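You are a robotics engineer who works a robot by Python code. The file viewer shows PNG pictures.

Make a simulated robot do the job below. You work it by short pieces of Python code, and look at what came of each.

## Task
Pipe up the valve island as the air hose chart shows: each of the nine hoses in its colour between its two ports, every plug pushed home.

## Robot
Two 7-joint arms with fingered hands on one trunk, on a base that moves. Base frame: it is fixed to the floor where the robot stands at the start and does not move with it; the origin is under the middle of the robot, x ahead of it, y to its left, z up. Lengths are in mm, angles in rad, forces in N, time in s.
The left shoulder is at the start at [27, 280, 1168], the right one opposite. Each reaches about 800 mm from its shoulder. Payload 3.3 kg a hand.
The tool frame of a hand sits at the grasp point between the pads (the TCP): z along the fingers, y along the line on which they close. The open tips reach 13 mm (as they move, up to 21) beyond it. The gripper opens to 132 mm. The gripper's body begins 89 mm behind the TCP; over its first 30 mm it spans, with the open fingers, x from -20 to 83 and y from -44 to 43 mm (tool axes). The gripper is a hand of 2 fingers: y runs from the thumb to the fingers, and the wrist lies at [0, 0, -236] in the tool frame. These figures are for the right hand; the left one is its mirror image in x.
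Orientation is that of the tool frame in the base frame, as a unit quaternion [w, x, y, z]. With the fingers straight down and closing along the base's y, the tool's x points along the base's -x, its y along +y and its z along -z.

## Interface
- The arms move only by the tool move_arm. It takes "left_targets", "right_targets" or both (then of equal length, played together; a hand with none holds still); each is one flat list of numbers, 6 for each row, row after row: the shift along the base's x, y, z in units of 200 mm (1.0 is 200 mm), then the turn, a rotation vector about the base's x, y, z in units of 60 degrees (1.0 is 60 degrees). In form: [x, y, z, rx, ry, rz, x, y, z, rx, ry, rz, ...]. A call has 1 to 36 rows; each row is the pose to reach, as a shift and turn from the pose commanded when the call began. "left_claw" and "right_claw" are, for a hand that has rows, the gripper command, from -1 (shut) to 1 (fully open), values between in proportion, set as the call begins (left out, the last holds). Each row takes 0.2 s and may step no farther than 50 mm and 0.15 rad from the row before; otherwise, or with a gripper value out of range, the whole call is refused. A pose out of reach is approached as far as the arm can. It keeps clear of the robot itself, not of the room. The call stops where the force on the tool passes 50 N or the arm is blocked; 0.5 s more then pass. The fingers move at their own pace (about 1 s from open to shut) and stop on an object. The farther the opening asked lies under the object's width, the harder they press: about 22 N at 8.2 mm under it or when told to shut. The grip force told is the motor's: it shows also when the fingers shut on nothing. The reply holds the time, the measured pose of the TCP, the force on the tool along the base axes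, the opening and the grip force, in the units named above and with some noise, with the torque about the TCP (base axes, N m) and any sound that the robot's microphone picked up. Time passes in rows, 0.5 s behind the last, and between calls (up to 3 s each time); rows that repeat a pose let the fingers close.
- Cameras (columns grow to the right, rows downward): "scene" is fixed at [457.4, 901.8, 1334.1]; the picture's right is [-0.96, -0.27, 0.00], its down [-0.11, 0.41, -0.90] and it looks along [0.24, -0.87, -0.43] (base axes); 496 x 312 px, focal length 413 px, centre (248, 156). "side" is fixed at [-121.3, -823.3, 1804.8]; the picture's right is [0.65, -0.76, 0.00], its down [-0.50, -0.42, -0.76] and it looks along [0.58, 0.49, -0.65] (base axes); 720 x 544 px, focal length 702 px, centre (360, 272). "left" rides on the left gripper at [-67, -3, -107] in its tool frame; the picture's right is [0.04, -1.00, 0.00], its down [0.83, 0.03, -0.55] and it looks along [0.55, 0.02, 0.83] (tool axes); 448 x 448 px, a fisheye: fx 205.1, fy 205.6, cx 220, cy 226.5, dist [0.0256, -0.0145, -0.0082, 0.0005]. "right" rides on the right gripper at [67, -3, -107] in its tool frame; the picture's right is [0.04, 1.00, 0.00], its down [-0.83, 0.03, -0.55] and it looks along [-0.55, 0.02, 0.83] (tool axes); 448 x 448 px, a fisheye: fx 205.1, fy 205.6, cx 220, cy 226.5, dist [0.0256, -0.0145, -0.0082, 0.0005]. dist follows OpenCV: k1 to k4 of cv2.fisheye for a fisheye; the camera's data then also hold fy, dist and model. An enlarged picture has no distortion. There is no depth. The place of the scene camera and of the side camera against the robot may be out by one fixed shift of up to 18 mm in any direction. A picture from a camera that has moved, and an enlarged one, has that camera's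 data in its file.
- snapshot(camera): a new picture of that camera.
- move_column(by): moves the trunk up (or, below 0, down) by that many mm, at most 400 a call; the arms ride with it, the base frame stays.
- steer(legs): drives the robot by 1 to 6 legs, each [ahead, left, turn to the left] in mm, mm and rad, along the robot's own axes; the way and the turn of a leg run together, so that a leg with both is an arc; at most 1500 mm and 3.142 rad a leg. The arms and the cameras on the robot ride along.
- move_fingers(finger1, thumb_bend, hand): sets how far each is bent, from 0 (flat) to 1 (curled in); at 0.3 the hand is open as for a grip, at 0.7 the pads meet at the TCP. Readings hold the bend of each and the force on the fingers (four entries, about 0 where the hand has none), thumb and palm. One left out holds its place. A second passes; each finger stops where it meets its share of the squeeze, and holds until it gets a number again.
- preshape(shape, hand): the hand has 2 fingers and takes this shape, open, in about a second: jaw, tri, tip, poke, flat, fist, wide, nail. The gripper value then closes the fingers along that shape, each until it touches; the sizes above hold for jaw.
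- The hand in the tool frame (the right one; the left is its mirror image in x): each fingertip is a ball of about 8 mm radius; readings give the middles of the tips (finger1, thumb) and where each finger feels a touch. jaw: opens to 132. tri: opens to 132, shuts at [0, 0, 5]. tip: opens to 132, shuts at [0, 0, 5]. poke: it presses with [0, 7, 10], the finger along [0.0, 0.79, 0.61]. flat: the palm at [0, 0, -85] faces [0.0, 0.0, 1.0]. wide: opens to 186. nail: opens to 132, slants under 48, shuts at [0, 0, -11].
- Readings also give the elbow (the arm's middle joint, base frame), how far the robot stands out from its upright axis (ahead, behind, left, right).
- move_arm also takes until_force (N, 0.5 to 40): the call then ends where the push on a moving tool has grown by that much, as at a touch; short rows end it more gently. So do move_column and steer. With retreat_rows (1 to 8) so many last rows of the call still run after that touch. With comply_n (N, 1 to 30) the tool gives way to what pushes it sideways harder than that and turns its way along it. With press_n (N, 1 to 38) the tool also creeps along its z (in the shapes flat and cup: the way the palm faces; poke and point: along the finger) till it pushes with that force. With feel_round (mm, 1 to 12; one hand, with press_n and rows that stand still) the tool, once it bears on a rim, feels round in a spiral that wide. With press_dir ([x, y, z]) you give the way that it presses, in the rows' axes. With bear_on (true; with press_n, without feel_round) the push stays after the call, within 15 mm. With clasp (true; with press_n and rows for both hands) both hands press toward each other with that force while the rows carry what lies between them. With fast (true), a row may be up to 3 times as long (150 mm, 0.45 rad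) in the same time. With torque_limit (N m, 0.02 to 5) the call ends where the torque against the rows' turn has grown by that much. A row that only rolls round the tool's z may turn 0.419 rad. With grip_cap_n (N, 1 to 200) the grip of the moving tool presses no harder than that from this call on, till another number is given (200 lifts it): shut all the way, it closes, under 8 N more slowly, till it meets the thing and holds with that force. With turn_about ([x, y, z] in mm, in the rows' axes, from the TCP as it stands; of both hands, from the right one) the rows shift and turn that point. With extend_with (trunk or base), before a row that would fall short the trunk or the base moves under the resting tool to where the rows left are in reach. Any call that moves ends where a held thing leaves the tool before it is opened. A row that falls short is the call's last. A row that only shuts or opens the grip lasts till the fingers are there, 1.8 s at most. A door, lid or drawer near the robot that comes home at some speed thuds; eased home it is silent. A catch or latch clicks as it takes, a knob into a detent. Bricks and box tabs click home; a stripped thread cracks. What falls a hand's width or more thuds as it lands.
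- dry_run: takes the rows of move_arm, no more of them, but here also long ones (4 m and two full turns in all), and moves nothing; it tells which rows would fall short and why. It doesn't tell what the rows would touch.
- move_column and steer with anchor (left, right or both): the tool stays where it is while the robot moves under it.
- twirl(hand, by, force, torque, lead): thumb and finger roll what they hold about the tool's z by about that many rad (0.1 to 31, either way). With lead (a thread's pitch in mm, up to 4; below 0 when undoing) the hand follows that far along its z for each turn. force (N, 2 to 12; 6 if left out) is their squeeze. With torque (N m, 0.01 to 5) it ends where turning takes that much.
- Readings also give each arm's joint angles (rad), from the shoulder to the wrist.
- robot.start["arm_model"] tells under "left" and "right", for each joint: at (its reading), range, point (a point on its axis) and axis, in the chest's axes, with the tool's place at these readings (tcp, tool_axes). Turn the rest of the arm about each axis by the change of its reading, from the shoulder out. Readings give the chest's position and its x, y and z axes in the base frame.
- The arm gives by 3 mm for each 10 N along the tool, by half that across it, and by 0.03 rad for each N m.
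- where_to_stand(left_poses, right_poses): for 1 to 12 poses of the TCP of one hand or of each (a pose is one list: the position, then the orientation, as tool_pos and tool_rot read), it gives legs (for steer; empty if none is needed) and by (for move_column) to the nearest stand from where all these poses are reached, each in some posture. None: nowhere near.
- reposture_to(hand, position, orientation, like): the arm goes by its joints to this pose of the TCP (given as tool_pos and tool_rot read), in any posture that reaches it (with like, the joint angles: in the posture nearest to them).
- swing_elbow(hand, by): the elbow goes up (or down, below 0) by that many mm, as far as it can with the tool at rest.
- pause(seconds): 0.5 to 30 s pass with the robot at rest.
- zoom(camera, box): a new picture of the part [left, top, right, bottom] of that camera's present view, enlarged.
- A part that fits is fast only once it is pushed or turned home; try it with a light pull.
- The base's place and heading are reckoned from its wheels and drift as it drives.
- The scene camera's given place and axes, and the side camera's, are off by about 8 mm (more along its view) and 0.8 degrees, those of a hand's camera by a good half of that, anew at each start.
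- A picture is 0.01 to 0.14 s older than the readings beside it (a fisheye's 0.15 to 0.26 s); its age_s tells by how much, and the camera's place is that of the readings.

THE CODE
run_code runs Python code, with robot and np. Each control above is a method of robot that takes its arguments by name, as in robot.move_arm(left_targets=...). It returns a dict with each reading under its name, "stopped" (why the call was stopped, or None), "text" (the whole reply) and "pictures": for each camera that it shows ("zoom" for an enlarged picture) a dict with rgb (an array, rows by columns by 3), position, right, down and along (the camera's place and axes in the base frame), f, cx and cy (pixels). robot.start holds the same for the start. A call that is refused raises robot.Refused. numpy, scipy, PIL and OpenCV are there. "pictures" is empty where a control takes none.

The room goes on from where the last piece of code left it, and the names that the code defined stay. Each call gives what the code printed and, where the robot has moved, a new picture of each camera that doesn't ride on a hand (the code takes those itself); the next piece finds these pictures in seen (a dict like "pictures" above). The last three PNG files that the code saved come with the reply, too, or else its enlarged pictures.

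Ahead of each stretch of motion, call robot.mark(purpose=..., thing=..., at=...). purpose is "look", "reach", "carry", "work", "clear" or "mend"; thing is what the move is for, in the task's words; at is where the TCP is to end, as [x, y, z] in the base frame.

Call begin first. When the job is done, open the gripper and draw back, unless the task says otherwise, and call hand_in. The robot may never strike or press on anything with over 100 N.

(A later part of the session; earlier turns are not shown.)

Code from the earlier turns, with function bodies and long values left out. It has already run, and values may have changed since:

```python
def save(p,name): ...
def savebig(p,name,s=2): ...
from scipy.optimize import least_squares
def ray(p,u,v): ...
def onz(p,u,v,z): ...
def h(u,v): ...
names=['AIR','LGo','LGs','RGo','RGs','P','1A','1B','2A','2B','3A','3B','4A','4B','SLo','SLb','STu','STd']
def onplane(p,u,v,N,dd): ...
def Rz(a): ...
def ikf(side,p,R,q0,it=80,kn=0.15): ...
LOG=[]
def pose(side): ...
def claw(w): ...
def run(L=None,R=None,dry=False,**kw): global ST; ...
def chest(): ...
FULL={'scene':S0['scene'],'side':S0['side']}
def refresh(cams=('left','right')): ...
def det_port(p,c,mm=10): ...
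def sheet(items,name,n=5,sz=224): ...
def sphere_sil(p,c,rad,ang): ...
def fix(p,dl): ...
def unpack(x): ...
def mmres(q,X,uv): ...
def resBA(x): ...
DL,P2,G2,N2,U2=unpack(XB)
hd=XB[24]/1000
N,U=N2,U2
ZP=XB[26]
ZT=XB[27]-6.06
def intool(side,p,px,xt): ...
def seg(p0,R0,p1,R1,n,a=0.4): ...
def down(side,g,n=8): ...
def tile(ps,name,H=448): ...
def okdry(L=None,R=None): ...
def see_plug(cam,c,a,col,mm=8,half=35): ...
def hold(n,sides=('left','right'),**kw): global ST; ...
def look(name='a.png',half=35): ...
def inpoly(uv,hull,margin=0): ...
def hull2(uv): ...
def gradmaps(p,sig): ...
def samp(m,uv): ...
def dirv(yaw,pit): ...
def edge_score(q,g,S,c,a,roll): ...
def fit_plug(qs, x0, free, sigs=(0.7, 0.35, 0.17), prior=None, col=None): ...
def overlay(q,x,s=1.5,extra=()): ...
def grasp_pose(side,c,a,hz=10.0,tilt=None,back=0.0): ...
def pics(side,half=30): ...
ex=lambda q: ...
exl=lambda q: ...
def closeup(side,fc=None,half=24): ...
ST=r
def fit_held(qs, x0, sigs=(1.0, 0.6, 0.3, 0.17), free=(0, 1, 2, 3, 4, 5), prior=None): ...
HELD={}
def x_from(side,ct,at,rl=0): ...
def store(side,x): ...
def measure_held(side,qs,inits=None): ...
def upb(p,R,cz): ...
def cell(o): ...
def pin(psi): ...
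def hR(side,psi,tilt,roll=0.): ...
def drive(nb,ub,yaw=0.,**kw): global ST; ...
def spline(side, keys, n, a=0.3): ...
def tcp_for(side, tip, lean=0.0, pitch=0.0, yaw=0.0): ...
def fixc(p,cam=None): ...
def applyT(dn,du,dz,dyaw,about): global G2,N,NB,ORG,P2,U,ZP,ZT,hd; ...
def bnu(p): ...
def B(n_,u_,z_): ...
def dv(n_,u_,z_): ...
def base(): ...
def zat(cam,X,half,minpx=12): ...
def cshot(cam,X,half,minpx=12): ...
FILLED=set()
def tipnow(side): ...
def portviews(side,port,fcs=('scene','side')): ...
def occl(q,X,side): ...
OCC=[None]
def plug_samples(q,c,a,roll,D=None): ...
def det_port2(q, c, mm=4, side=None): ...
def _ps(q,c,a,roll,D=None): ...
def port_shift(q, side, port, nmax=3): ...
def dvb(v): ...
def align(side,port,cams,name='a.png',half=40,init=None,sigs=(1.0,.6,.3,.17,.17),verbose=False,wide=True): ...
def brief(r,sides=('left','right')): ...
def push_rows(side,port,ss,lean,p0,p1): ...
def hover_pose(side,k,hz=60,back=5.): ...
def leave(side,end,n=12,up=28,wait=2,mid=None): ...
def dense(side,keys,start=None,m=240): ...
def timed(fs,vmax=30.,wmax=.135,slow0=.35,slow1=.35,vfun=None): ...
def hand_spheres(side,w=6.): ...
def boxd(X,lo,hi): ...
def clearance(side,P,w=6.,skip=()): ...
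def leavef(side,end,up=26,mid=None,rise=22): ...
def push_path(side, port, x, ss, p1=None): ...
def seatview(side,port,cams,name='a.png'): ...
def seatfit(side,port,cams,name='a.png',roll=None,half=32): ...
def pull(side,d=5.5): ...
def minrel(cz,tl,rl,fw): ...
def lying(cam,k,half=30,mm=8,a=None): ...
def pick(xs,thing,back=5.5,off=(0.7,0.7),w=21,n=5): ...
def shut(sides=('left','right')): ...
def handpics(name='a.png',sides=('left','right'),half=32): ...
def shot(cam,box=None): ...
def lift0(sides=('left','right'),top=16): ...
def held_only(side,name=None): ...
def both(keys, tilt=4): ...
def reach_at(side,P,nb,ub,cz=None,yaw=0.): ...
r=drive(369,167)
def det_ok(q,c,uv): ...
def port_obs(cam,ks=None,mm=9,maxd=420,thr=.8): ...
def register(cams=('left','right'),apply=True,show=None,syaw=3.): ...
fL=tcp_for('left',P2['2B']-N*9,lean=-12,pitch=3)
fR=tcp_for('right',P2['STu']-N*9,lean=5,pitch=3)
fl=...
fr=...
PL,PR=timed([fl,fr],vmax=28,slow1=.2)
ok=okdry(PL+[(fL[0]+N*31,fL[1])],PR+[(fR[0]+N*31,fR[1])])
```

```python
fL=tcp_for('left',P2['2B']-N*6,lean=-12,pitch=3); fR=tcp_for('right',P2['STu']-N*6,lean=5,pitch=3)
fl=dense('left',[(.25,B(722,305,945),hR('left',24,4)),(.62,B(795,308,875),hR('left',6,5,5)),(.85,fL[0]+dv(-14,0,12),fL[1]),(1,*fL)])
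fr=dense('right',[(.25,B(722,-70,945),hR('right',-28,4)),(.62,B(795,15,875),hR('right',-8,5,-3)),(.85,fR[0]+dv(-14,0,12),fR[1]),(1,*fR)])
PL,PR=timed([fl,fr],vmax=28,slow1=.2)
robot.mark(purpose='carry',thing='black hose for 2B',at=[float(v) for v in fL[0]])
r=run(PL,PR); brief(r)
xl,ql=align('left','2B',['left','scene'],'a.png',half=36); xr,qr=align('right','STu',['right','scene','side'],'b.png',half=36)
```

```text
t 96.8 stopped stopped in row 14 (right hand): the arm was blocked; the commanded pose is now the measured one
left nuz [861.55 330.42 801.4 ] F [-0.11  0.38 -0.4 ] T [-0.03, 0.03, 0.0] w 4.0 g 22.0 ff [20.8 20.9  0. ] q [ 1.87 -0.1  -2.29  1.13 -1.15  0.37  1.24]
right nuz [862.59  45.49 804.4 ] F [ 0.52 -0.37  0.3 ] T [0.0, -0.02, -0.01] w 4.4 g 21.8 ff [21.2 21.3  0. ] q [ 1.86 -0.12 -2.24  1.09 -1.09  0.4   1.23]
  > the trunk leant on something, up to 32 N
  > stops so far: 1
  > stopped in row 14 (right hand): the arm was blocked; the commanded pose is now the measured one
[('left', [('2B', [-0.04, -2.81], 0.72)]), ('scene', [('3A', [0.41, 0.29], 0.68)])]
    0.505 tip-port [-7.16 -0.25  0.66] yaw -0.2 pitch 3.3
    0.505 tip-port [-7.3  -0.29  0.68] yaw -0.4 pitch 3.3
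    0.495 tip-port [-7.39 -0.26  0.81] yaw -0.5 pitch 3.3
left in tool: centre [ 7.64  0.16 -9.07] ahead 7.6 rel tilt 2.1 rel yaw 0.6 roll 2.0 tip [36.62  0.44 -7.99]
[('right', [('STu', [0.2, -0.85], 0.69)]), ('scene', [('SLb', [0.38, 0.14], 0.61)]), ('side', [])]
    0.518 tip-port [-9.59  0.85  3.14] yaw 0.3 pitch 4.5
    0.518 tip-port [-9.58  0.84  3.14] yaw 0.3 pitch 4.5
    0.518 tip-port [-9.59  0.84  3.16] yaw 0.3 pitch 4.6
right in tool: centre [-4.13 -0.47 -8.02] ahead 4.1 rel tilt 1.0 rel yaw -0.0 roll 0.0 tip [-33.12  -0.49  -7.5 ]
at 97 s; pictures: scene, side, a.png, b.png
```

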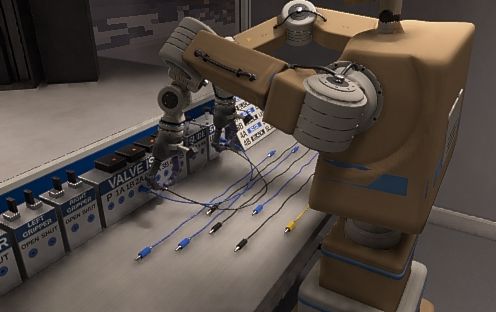

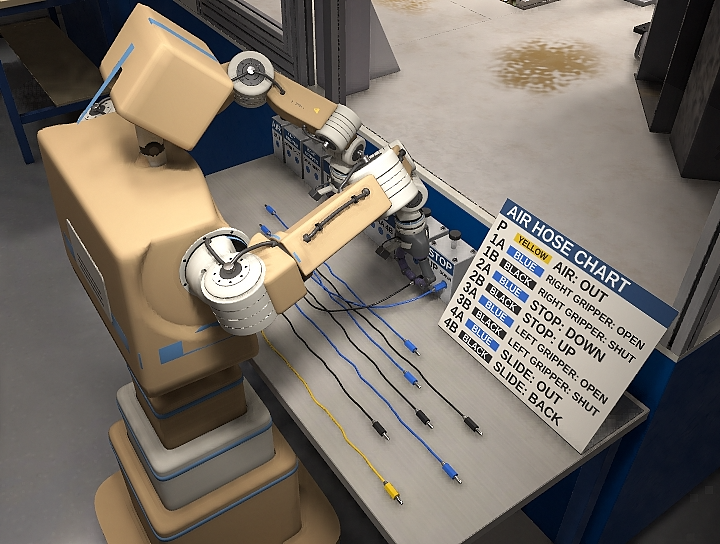

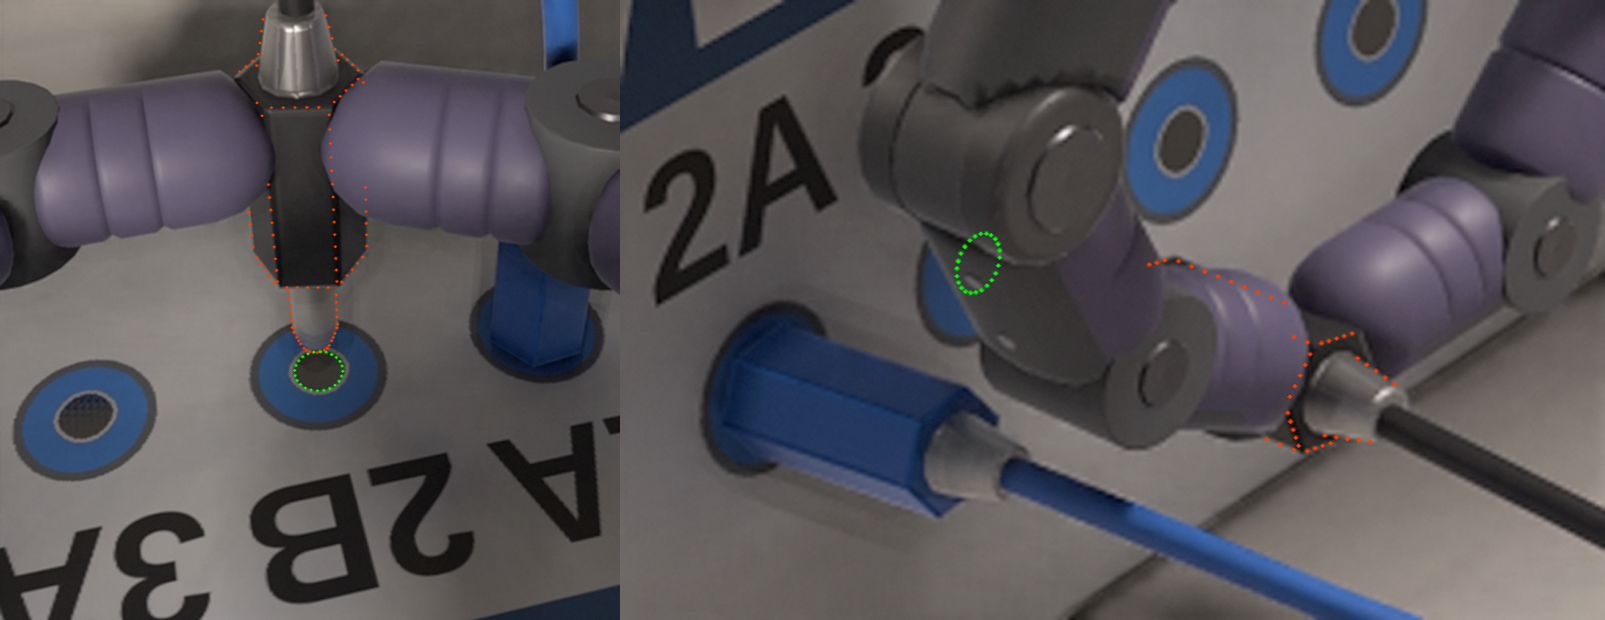

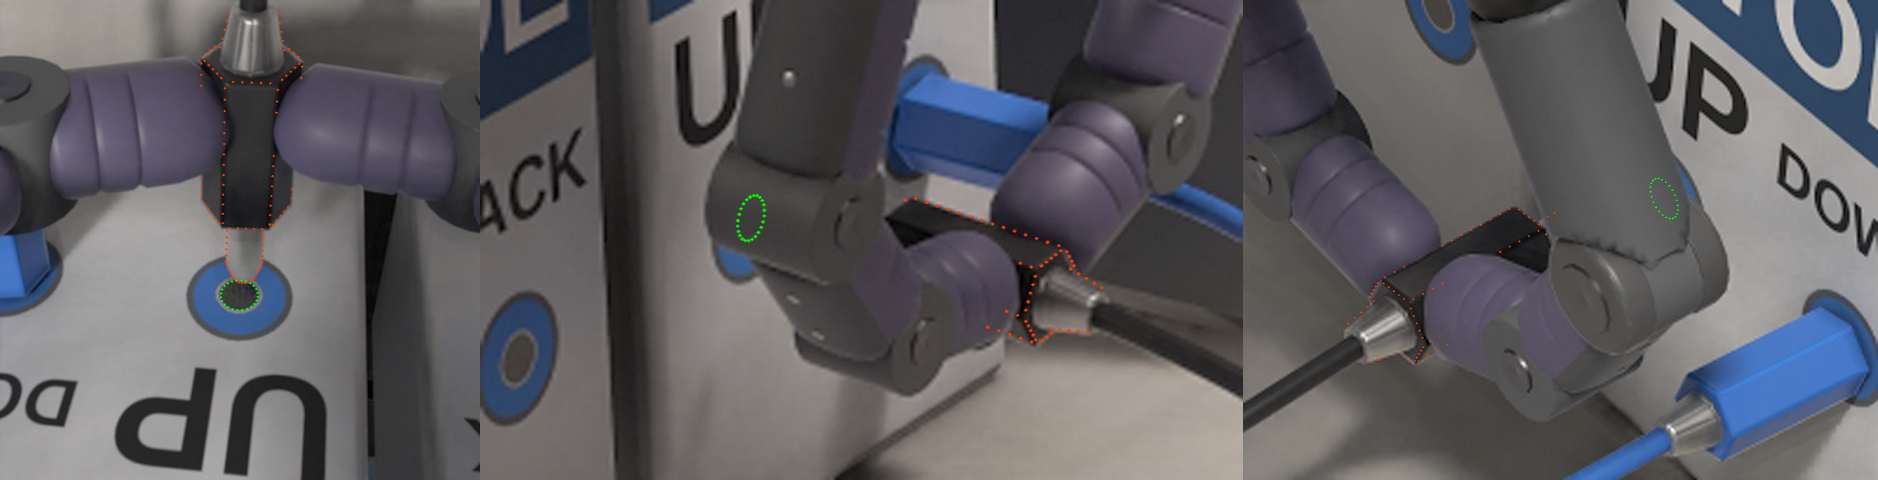

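```python
print(base(),bnu(ST['chest position']),ST['chest axes'],ST['stands out'],ST['trunk travel left (down, up)'])
for l in LOG[-14:]: print(l['time'],bnu(l['chest position']),round(np.degrees(-l['chest axes'][0][2]),2),l['trunk travel left (down, up)'])
a=fixc(shot('scene',[290,175,450,290])); savebig(a,'a.png'); b=fixc(shot('side',[130,300,330,480])); save(b,'b.png')
```

```text
(np.float64(370.0), np.float64(168.3), np.float64(-0.45)) [ 383.71  166.26 1125.3 ] [[0.9578, -0.2826, -0.0536], [0.283, 0.9591, -0.0001], [0.0514, -0.0151, 0.9986]] [523.0, 310.0, 339.0, 338.0] [-406.0, 355.0]
69.4 [ 383.52  208.87 1128.2 ] 3.02 [-412.0, 348.0]
70.7 [ 381.9   209.44 1128.2 ] 2.99 [-412.0, 348.0]
72.2 [ 379.63  209.73 1127.6 ] 2.93 [-412.0, 348.0]
73.1 [ 382.29  210.6  1128.4 ] 3.02 [-412.0, 348.0]
74.3 [ 382.48  209.92 1127.4 ] 3.08 [-412.0, 348.0]
80.4 [ 382.4   209.48 1127.5 ] 3.03 [-410.0, 351.0]
81.9 [ 379.72  209.75 1127.8 ] 2.96 [-410.0, 351.0]
82.8 [ 379.88  209.59 1127.7 ] 2.96 [-410.0, 351.0]
83.7 [ 380.85  209.45 1126.8 ] 3.01 [-410.0, 351.0]
84.6 [ 380.6   209.59 1126.8 ] 3.01 [-410.0, 351.0]
86.1 [ 380.63  209.5  1126.8 ] 3.0 [-410.0, 351.0]
88.0 [ 381.07  209.41 1126.7 ] 3.03 [-410.0, 351.0]
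92.1 [ 379.82  209.78 1128.7 ] 2.96 [-410.0, 351.0]
96.8 [ 383.71  166.26 1125.3 ] 3.07 [-406.0, 355.0]
at 97 s; pictures: a.png, b.png
```

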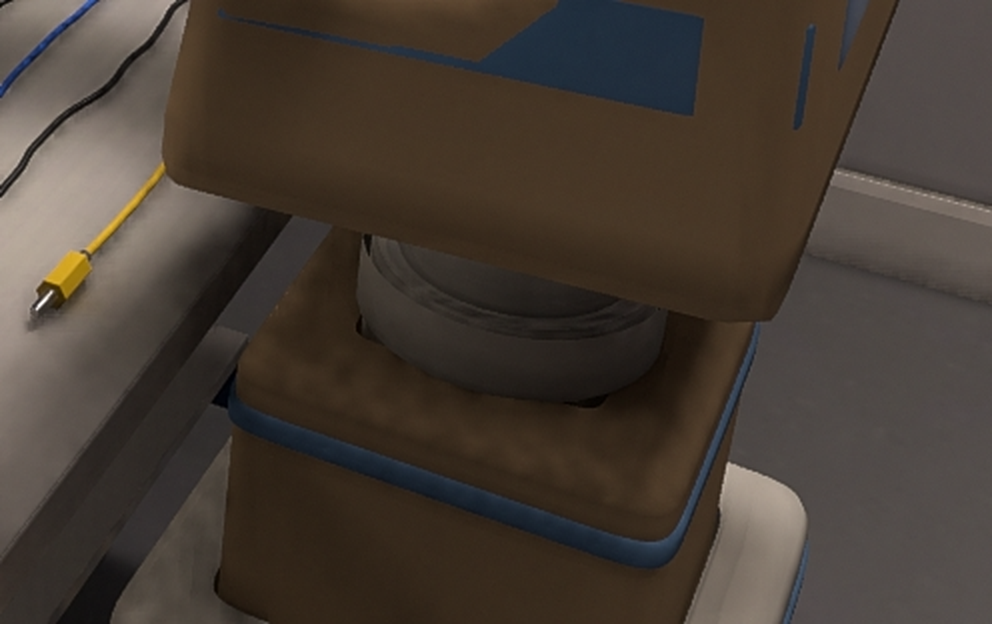

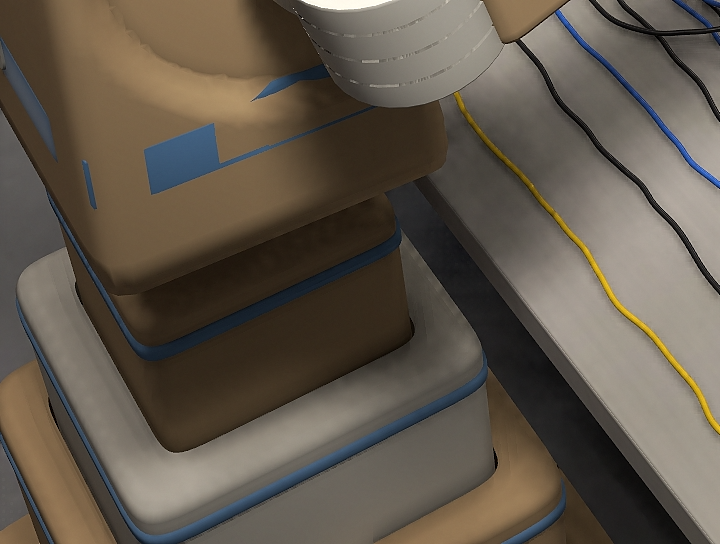

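```python
print('elbows',bnu(ST['left_elbow']),bnu(ST['right_elbow']))
ub=168.3
def onu(p,px,u_): 
    o,d=ray(p,*px); X0=B(0,u_,0); return bnu(o+d*((X0-o)@U)/(d@U))
for hw in (70,80,90,100):
    print('upper box',hw,onu(a,h(232,412),ub+hw),onu(a,h(668,560),ub+hw),onu(b,(398,238),ub-hw),onu(b,(148,358),ub-hw))
for hw in (130,150,170,190):
    print('chest',hw,onu(a,h(172,182),ub+hw),onu(a,h(775,320),ub+hw),onu(b,(443,166),ub-hw),onu(b,(116,293),ub-hw))
print('edge top',bnu(onz(b,430,178,ZT)),bnu(onz(b,719,490,ZT)),bnu(onz(a,*h(0,555),ZT)),bnu(onz(a,*h(265,215),ZT)))
Xe=onz(b,600,362,ZT); print('edge bottom',bnu(onplane(b,600,388,N,Xe@N)),bnu(onplane(a,*h(100,505),N,onz(a,*h(0,555),ZT)@N)))
```

```text
elbows [ 683.62  393.99 1177.2 ] [ 683.97  -58.46 1176.5 ]
upper box 70 [465.87 238.3  710.74] [283.78 238.3  711.18] [463.89  98.3  706.6 ] [286.67  98.3  707.05]
upper box 80 [462.56 248.3  718.83] [282.88 248.3  719.26] [460.05  88.3  718.53] [284.78  88.3  718.97]
upper box 90 [459.24 258.3  726.92] [281.97 258.3  727.35] [456.21  78.3  730.45] [282.88  78.3  730.89]
upper box 100 [455.93 268.3  735.01] [281.06 268.3  735.43] [452.36  68.3  742.38] [280.98  68.3  742.81]
chest 130 [478.11 298.3  856.29] [260.38 298.3  871.8 ] [477.08  38.3  821.88] [268.08  38.3  842.87]
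chest 150 [470.56 318.3  869.68] [259.07 318.3  884.75] [468.54  18.3  844.7 ] [264.46  18.3  865.2 ]
chest 170 [463.02 338.3  883.08] [257.77 338.3  897.71] [460.01  -1.7  867.52] [260.83  -1.7  887.53]
chest 190 [455.47 358.3  896.48] [256.47 358.3  910.66] [451.47 -21.7  890.35] [257.21 -21.7  909.86]
edge top [487.29  86.03 762.11] [ 508.91 -220.15  762.11] [486.82 421.39 762.11] [484.16 162.04 762.11]
edge bottom [ 500.55 -102.48  734.53] [486.82 329.5  717.71]
at 97 s; pictures: none, as the robot has not moved
```

```python
r=robot.pause(seconds=0.5); ST=r; print(r['text'])
```

```text
time: 97.4
left_tool_pos: [919.9, 81.5, 801.3]
left_tool_rot: [-0.096, 0.984, -0.135, 0.063]
left_contact_force: [0.2, -0.9, -0.1]
left_mean force: [0.4, 0.05, 0.3]
left_torque: [0.0, 0.0, -0.02]
left_grip_width: 4.0
left_gripper_force: 22.1
left_shape: nail
left_bend: [0.74, 0.59]
left_finger forces: [20.8, 0.1, 0.0, 0.0, 20.8, 0.0]
left_fingertips: [[-0.3, 9.9, -10.6], [-0.2, -11.3, -10.9]]
left_touch: [[0.8, 4.3, -6.4], [-0.4, -6.5, -5.7]]
left_joint angles: [1.874, -0.098, -2.295, 1.134, -1.152, 0.372, 1.237]
left_elbow: [766.6, 191.8, 1177.2]
right_tool_pos: [842.2, -192.6, 804.4]
right_tool_rot: [0.043, 0.138, 0.988, -0.049]
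right_contact_force: [0.2, -0.4, -0.1]
right_mean force: [-0.09, 0.19, 0.21]
right_torque: [0.02, -0.01, -0.01]
right_grip_width: 4.4
right_gripper_force: 22.3
right_shape: nail
right_bend: [0.73, 0.59]
right_finger forces: [21.3, 0.0, 0.0, 0.1, 21.2, 0.0]
right_fingertips: [[-0.3, 10.7, -10.9], [0.4, -12.2, -11.2]]
right_touch: [[0.4, 5.2, -4.7], [0.5, -5.8, -5.9]]
right_joint angles: [1.862, -0.117, -2.238, 1.087, -1.093, 0.401, 1.232]
right_elbow: [641.8, -243.1, 1176.5]
the trunk leant on something, up to 7 N
trunk travel left (down, up): [-406.0, 355.0]
robot x, y, heading: [402.8, 61.7, -0.288]
stands out: [522.0, 310.0, 339.0, 338.0]
chest position: [415.4, 55.9, 1125.3]
chest axes: [[0.9577, -0.2826, -0.0535], [0.283, 0.9591, -0.0001], [0.0514, -0.0151, 0.9986]]
stops so far: 1
at 97 s; pictures: scene, side
```

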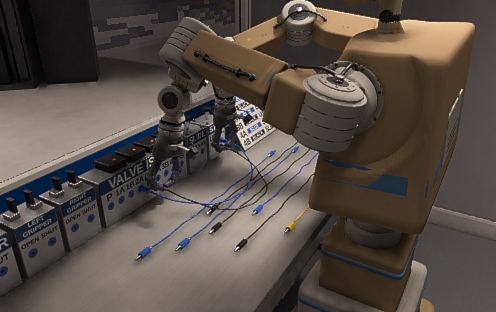

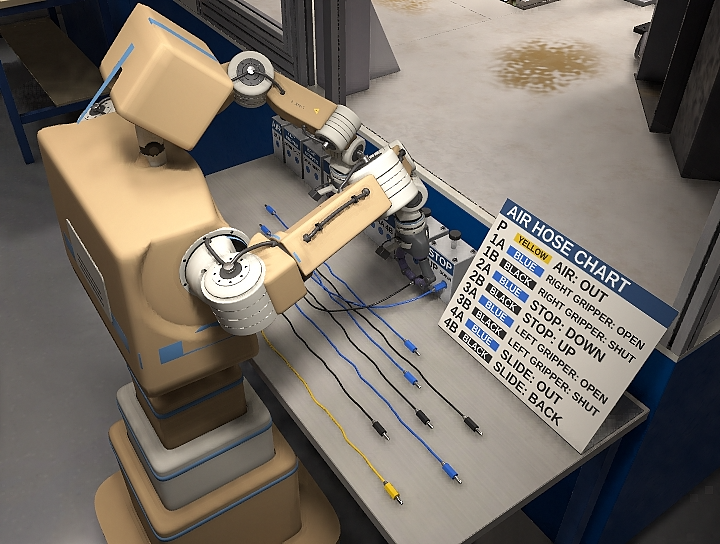

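```python
robot.mark(purpose='mend',thing='black hose for 2B',at=[float(v) for v in pose('left')[0]-N*9])
r=drive(361,168.3,yaw=-0.45); brief(r); print(base(),bnu(ST['chest position']))
r=robot.pause(seconds=0.5); ST=r; brief(r,()); print(base(),bnu(ST['chest position']))
fL=tcp_for('left',P2['2B']+N*21,lean=-12,pitch=3); fR=tcp_for('right',P2['STu']+N*21,lean=5,pitch=3)
print(okdry(seg(*pose('left'),*fL,8),seg(*pose('right'),*fR,8)),reach_at('left',fL,*base()[:2]),reach_at('right',fR,*base()[:2]))
```

```text
t 98.5 stopped None
left nuz [851.92 330.25 802.3 ] F [-0.16 -0.15 -0.1 ] T [-0.01, -0.02, 0.0] w 4.0 g 22.0 ff [20.8 21.   0. ] q [ 1.88 -0.1  -2.29  1.14 -1.15  0.37  1.24]
right nuz [853.5   45.27 803.9 ] F [0.74 0.32 0.4 ] T [-0.01, 0.01, 0.01] w 4.4 g 22.3 ff [21.3 21.2  0. ] q [ 1.86 -0.12 -2.24  1.09 -1.09  0.4   1.23]
  > the trunk leant on something, up to 7 N
  > stops so far: 1
(np.float64(360.0), np.float64(164.8), np.float64(-0.22)) [ 375.52  167.23 1123.3 ]
t 99.0 stopped None
  > stops so far: 1
(np.float64(360.0), np.float64(164.8), np.float64(-0.22)) [ 375.84  167.22 1123.3 ]
True (0.0, 0.11, 0.53) (0.0, 0.02, 0.5)
at 99 s; pictures: scene, side
```

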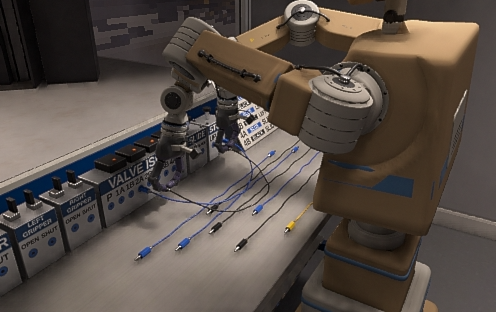

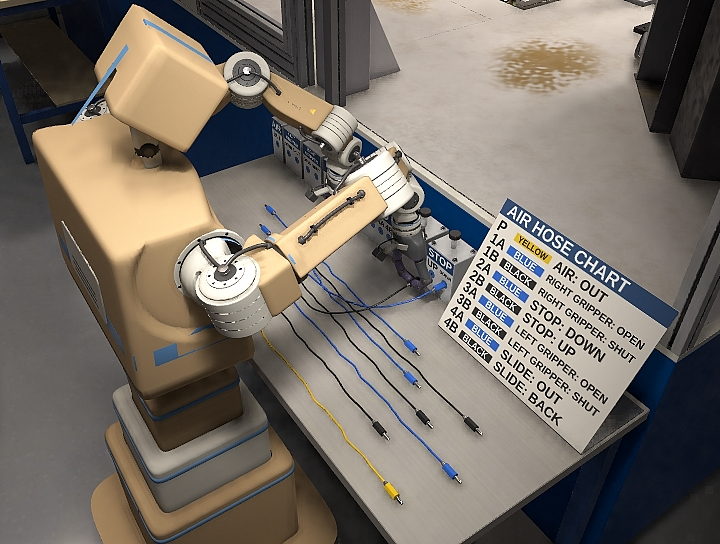

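```python
import io,contextlib
with contextlib.redirect_stdout(io.StringIO()):
    xl,ql=align('left','2B',['left','scene'],'a.png',half=40,wide=False); xr,qr=align('right','STu',['right','scene','side'],'b.png',half=40,wide=False)
print(HELD)
fL=tcp_for('left',P2['2B']-N*3,lean=-12,pitch=3); fR=tcp_for('right',P2['STu']-N*3,lean=5,pitch=3)
robot.mark(purpose='carry',thing='black hose for 2B',at=[float(v) for v in fL[0]])
r=run(seg(*pose('left'),*fL,3),seg(*pose('right'),*fR,3)); brief(r)
r=robot.pause(seconds=0.5) if False else r
xl,ql=align('left','2B',['left','scene'],'a.png',half=36,wide=False); xr,qr=align('right','STu',['right','scene','side'],'b.png',half=36,wide=False)
```

```text
{'left': (array([ 7.32,  0.1 , -8.1 ]), array([1.  , 0.01, 0.04]), np.float64(1.981193997282869)), 'right': (array([-3.68, -0.06, -8.32]), array([-1.  , -0.02, -0.04]), np.float64(2.1506508728590963))}
t 100.8 stopped None
left nuz [865.57 329.08 802.9 ] F [ 0.21 -0.36 -0.5 ] T [-0.02, -0.02, -0.02] w 4.0 g 21.9 ff [20.8 20.9  0. ] q [ 1.84 -0.13 -2.29  1.   -1.19  0.41  1.15]
right nuz [868.76  43.94 803.  ] F [ 0.25 -0.14  0.9 ] T [-0.03, -0.06, -0.06] w 4.4 g 22.0 ff [21.3 21.2  0. ] q [ 1.79 -0.26 -2.38  0.72 -1.14  0.67  1.03]
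  > stops so far: 1
[('left', [('2B', [-0.77, -1.15], 0.6)]), ('scene', [('3A', [0.35, 0.27], 0.67)])]
    0.566 tip-port [-3.3  -0.44  0.12] yaw -0.5 pitch 2.8
    0.482 tip-port [-3.55 -1.09  4.21] yaw -1.2 pitch 8.3
    0.479 tip-port [-3.61 -1.1   4.21] yaw -1.3 pitch 8.2
left in tool: centre [ 7.29 -0.7  -7.1 ] ahead 7.3 rel tilt 2.5 rel yaw 0.7 roll 3.7 tip [36.26 -0.32 -5.84]
[('right', [('STu', [-1.12, -0.55], 0.67)]), ('scene', [('SLb', [0.4, 0.15], 0.61)]), ('side', [('SLb', [0.04, 0.01], 0.58)])]
    0.445 tip-port [-2.75  1.   -1.31] yaw 1.7 pitch 0.3
    0.441 tip-port [-2.94  0.96 -1.2 ] yaw 1.3 pitch 0.3
    0.441 tip-port [-2.84  1.   -1.24] yaw 1.6 pitch 0.3
right in tool: centre [-4.07  0.46 -7.47] ahead 4.1 rel tilt 0.6 rel yaw 0.9 roll 2.2 tip [-33.07   0.91  -7.15]
at 101 s; pictures: scene, side, a.png, b.png
```

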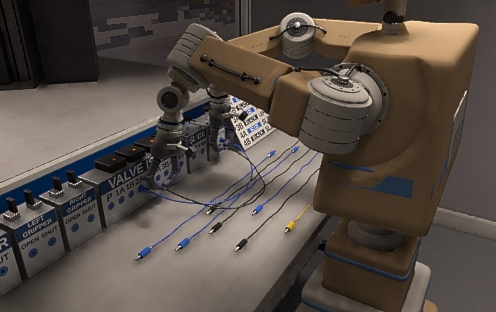

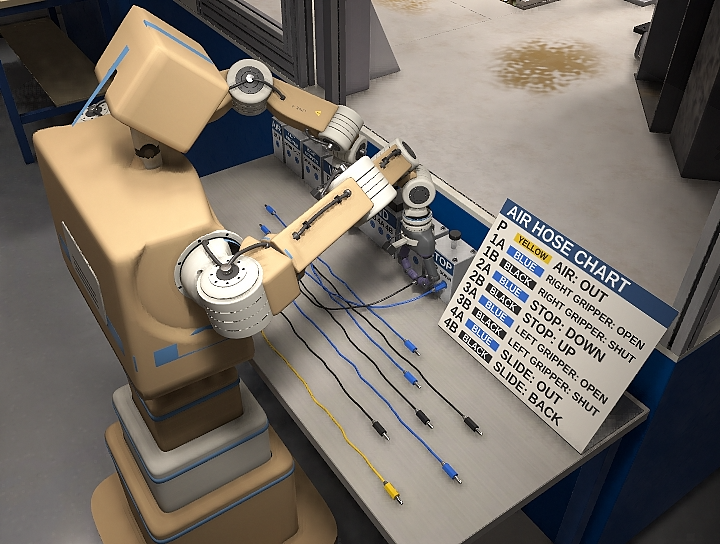

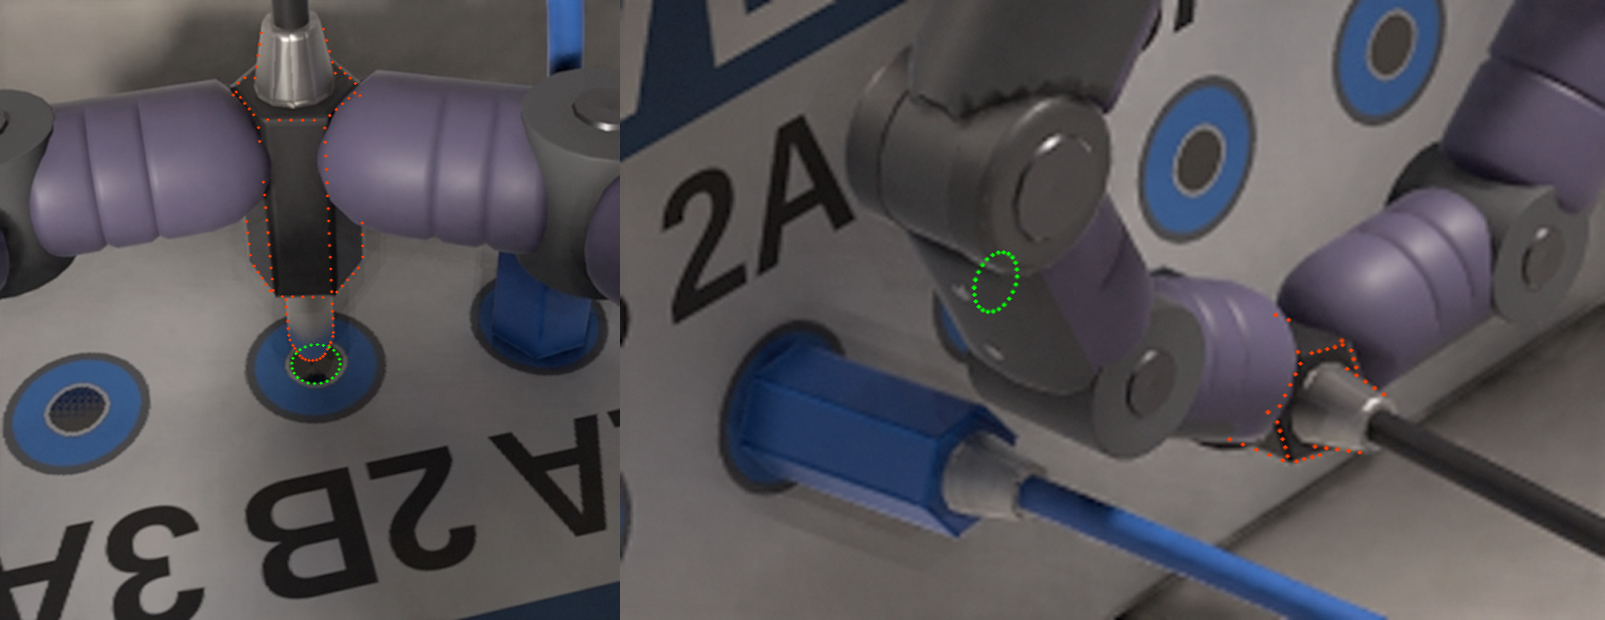

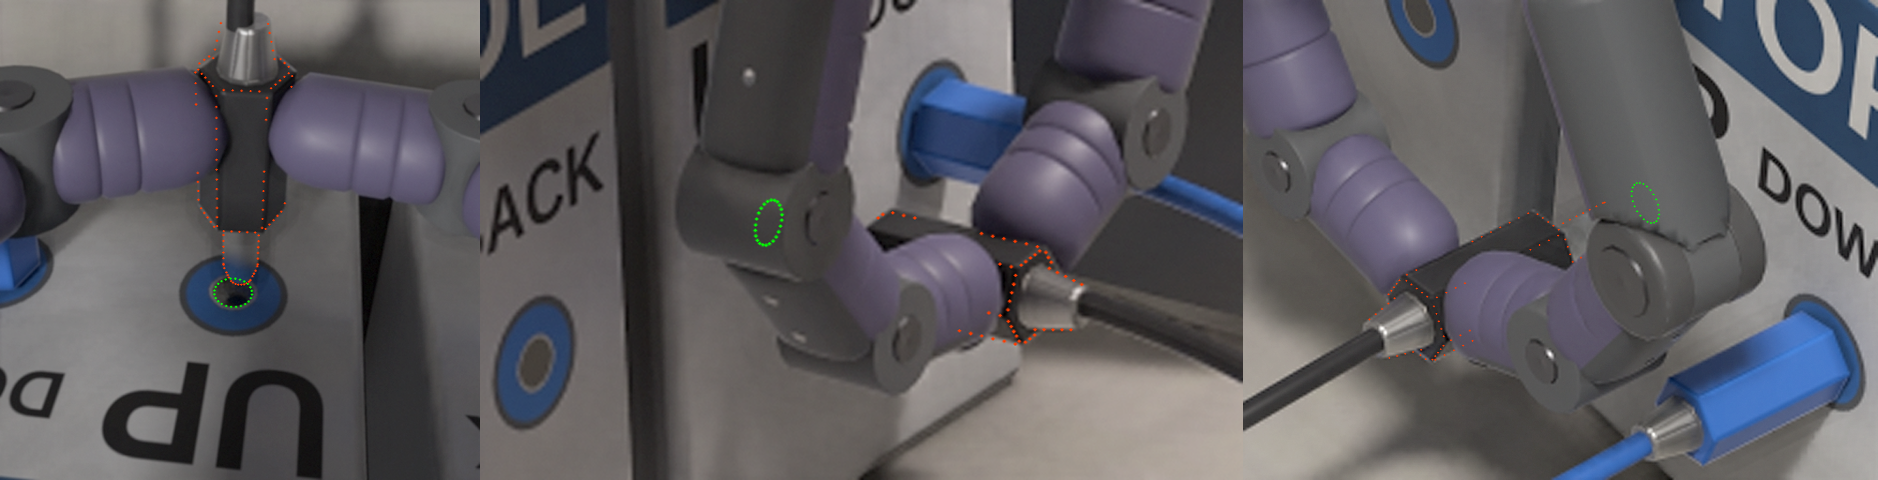

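```python
KEY={'left':'L','right':'R'}
def Fn(r,side): return float(np.array(r.get(side+'_mean force',r[side+'_contact_force']))@N)
def insert(side,port,x,thing,p1=None,end=21.3):
    P=push_path(side,port,x,[-1.2,1.8,5,8.5,12,15,17.5,19.5,end],p1)
    print(clearance(side,push_path(side,port,x,[0,0,10,16.5],p1)[2:]))
    if not okdry(**{KEY[side]:P}): return None
    robot.mark(purpose='work',thing=thing,at=[float(v) for v in P[5][0]+N])
    r=run(**{KEY[side]:P[:3]},until_force=9); brief(r,(side,))
    if r['stopped'] is not None: return r
    d=pose(side)[0]-P[2][0]
    r=run(**{KEY[side]:[(p+d,R) for p,R in P[3:]]},until_force=26); brief(r,(side,))
    r['snap']='snap' in r['text']
    if r['snap'] and r['stopped'] is None:
        F=-Fn(r,side); r=pull(side,(F+3.8)/2.8); r['snap']=True; r['pull']=Fn(r,side)
    return r
r=insert('left','2B',xl,'black hose plug in 2B')
seatview('left','2B',['left','scene'])
```

```text
{'box': (5.4, 1), 'valve': (15.8, 1), 'knob': (23.8, 1), 'plug': (2.5, 0)}
t 101.8 stopped None
left nuz [872.77 329.38 802.3 ] F [-1.44  0.31 -2.  ] T [0.04, 0.04, 0.01] w 3.6 g 21.6 ff [21.6 21.6  0.1] q [ 1.83 -0.16 -2.33  0.92 -1.19  0.44  1.12]
  > stops so far: 1
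t 103.4 stopped None
left nuz [887.06 328.92 804.3 ] F [-16.36   1.53   0.2 ] T [-0.04, -0.09, -0.01] w 4.0 g 21.8 ff [21.7 24.1  0. ] q [ 1.78 -0.24 -2.44  0.73 -1.17  0.58  1.04]
  > heard: snap
  > stops so far: 1
t 104.2 stopped None
left nuz [886.85 329.27 804.5 ] F [ 1.51 -0.46 -0.55] T [0.0, 0.04, -0.03] w 4.0 g 22.2 ff [23.1 22.9  0. ] q [ 1.8  -0.2  -2.38  0.81 -1.18  0.51  1.06]
  > stops so far: 1
at 104 s; pictures: scene, side, a.png
```

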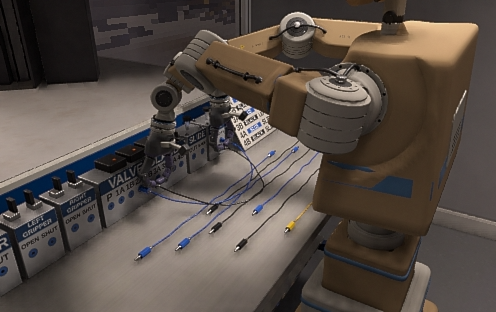

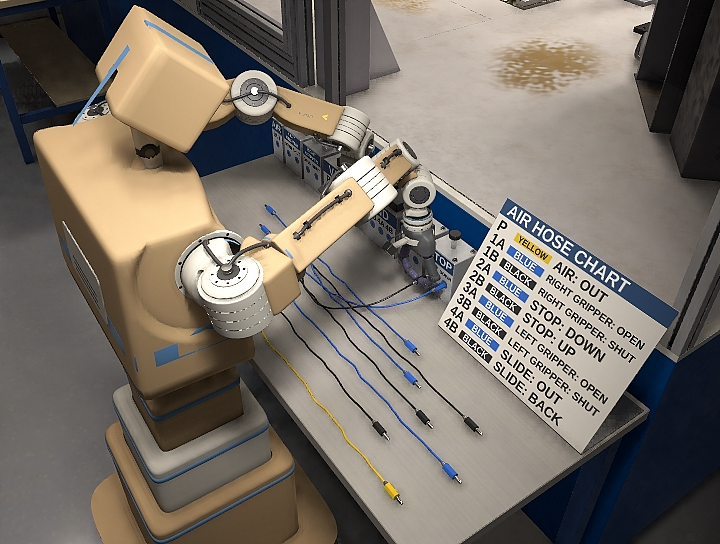

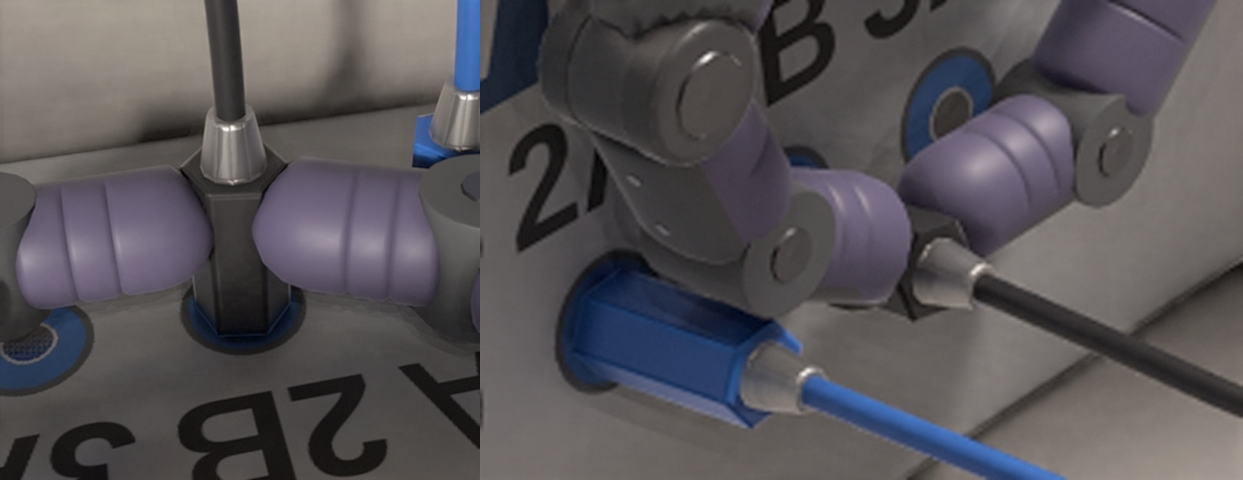

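```python
def release_to(side,port,end,thing,mid=None,w=15,check=None,rise=22):
    FILLED.add(port)
    P=[pose(side)]*2+timed([leavef(side,end,mid=mid,rise=rise)])[0]; print(len(P),clearance(side,P,w,skip=[port]))
    if not okdry(**{KEY[side]:P+(check or [])}): return None
    robot.mark(purpose='clear',thing=thing,at=[float(v) for v in end[0]])
    r=run(**{KEY[side]:P,side+'_claw':claw(w)}); brief(r,(side,)); return r
r=release_to('left','2B',hover_pose('left','3L',50),'black hose plug in 2B',check=[hover_pose('left','3L',6)])
xr,qr=align('right','STu',['right','scene','side'],'b.png',half=36)
```

```text
17 {'box': (4.6, 0), 'valve': (14.6, 1), 'knob': (22.6, 1), 'plug': (1.5, 1)}
t 109.5 stopped None
left nuz [756.59 500.94 798.4 ] F [0.44 0.65 0.  ] T [-0.03, -0.01, 0.01] w 14.4 g 0.1 ff [0. 0. 0.] q [ 1.93  0.7  -2.15  1.8  -1.22  0.11  2.62]
  > stops so far: 1
[('right', [('STu', [0.68, -0.51], 0.66)]), ('scene', [('SLb', [0.41, 0.15], 0.62)]), ('side', [('SLb', [0.04, 0.02], 0.59)])]
    0.465 tip-port [-3.14  0.54 -0.62] yaw 0.7 pitch 0.4
    0.465 tip-port [-3.15  0.53 -0.59] yaw 0.7 pitch 0.5
    0.465 tip-port [-3.14  0.55 -0.58] yaw 0.8 pitch 0.5
right in tool: centre [-4.26 -0.89 -7.48] ahead 4.3 rel tilt 0.6 rel yaw -0.1 roll 2.2 tip [-33.26  -0.95  -7.16]
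at 109 s; pictures: scene, side, b.png
```

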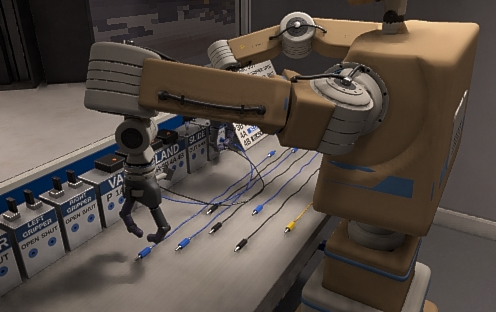

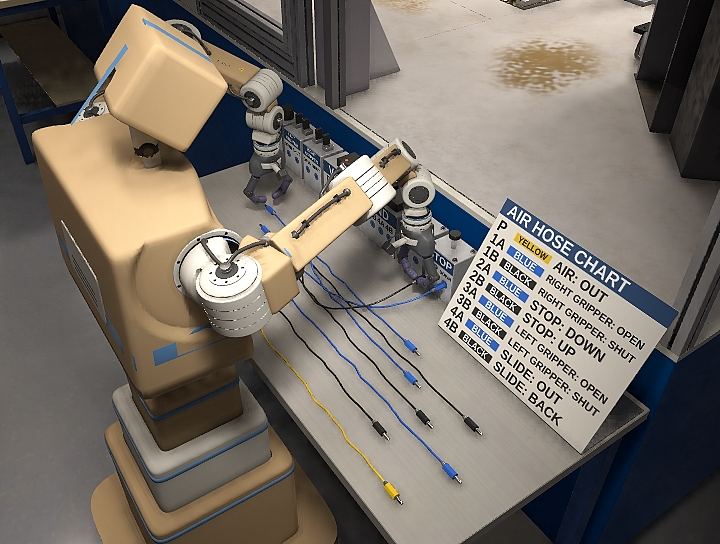

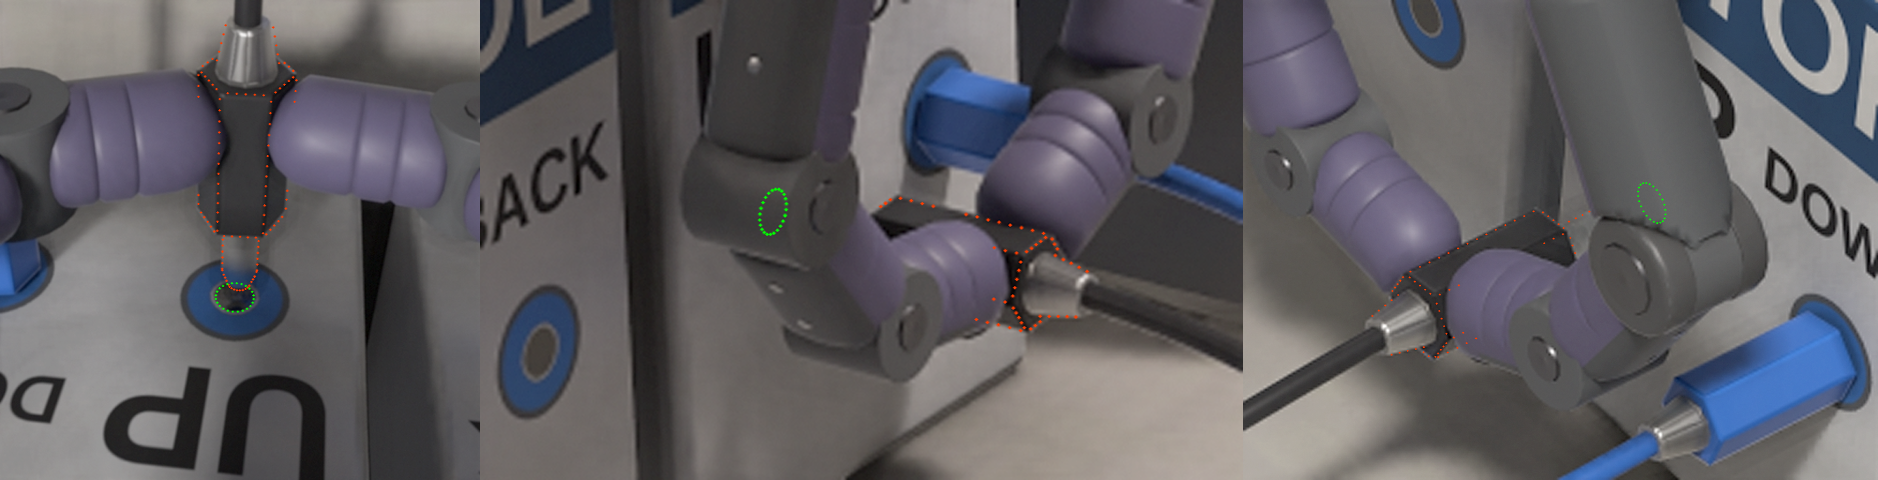

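```python
def insert(side,port,x,thing,p1=None,end=21.3,pre=False):
    ss=([-2.8,-2.2] if pre else [-1.2])+[1.5,5]; m=len(ss)
    P=push_path(side,port,x,ss+[8.5,12,15,17.5,19.5,end],p1)
    print(clearance(side,push_path(side,port,x,[0,0,10,16.5],p1)[2:]))
    if not okdry(**{KEY[side]:P}): return None
    robot.mark(purpose='work',thing=thing,at=[float(v) for v in P[m+2][0]+N])
    r=run(**{KEY[side]:P[:m]},until_force=9); brief(r,(side,))
    if r['stopped'] is not None: return r
    d=pose(side)[0]-P[m-1][0]; dR=pose(side)[1]@P[m-1][1].T
    r=run(**{KEY[side]:[(p+d,dR@R) for p,R in P[m:]]},until_force=26); brief(r,(side,))
    r['snap']='snap' in r['text']
    if r['snap'] and r['stopped'] is None:
        F=-Fn(r,side); r=pull(side,(F+4.5)/2.65); r['snap']=True; r['pull']=Fn(r,side)
    return r
r=insert('right','STu',xr,'black hose plug in STOP UP',p1=4,pre=True)
seatview('right','STu',['right','scene','side'])
```

```text
{'box': (6.0, 1), 'knob': (20.4, 1), 'plug': (2.3, 0)}
t 110.9 stopped None
right nuz [875.31  45.41 801.9 ] F [-0.47 -0.55 -0.3 ] T [0.01, 0.04, -0.02] w 4.5 g 22.7 ff [21.2 21.6  0. ] q [ 1.79 -0.21 -2.3   0.79 -1.14  0.53  1.07]
  > stops so far: 1
t 112.5 stopped None
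right nuz [888.4   46.57 803.1 ] F [-14.95  -2.64   3.7 ] T [0.01, -0.06, -0.02] w 4.6 g 21.9 ff [21.9 25.1  0.1] q [ 1.74 -0.31 -2.48  0.58 -1.09  0.72  1.03]
  > stops so far: 1
at 112 s; pictures: scene, side, a.png
```

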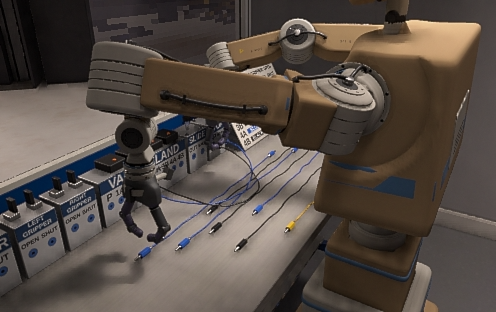

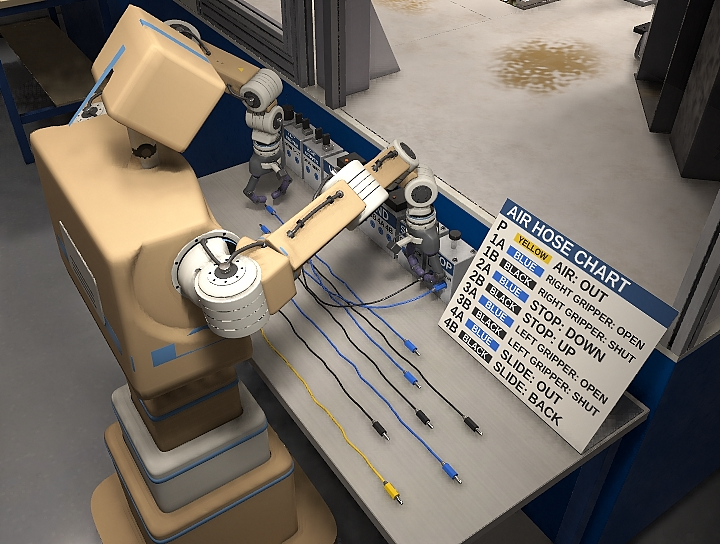

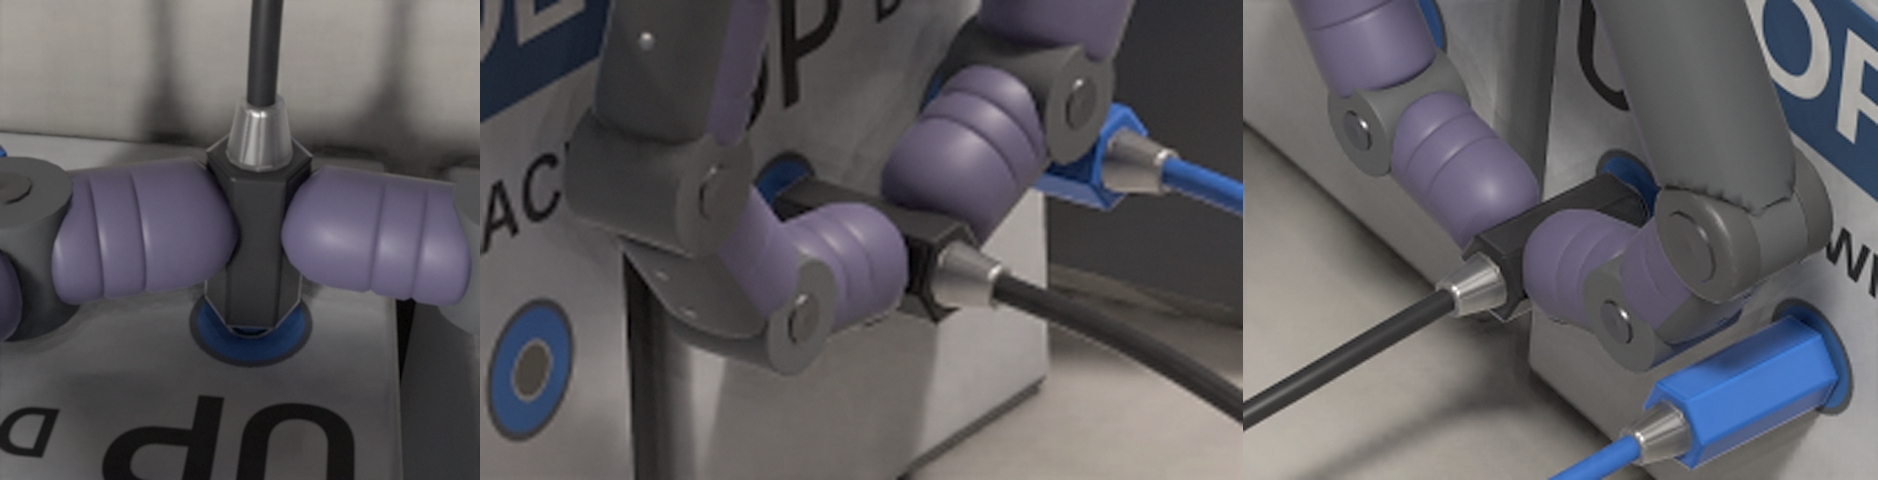

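```python
def more(side,d=3.,uf=14):
    p0,R0=pose(side); F=dvb(np.array(ST[side+'_contact_force'])); c=dv(0,np.clip(F[1]/3.5,-1.2,1.2),np.clip(F[2]/3.5,-1.2,1.2))
    P=[(p0+c*min(1,k*2)+N*d*k,R0) for k in (.33,.67,1,1)]
    if not okdry(**{KEY[side]:P}): return None
    r=run(**{KEY[side]:P},until_force=uf); brief(r,(side,)); return r
r=more('right')
seatview('right','STu',['right','scene','side'])
```

```text
t 113.5 stopped None
right nuz [889.62  45.57 802.8 ] F [-16.87  -1.42   0.3 ] T [-0.03, -0.03, 0.0] w 4.6 g 21.9 ff [22.9 24.   0. ] q [ 1.75 -0.31 -2.53  0.59 -1.04  0.76  1.07]
  > heard: snap
  > stops so far: 1
at 113 s; pictures: scene, side, a.png
```

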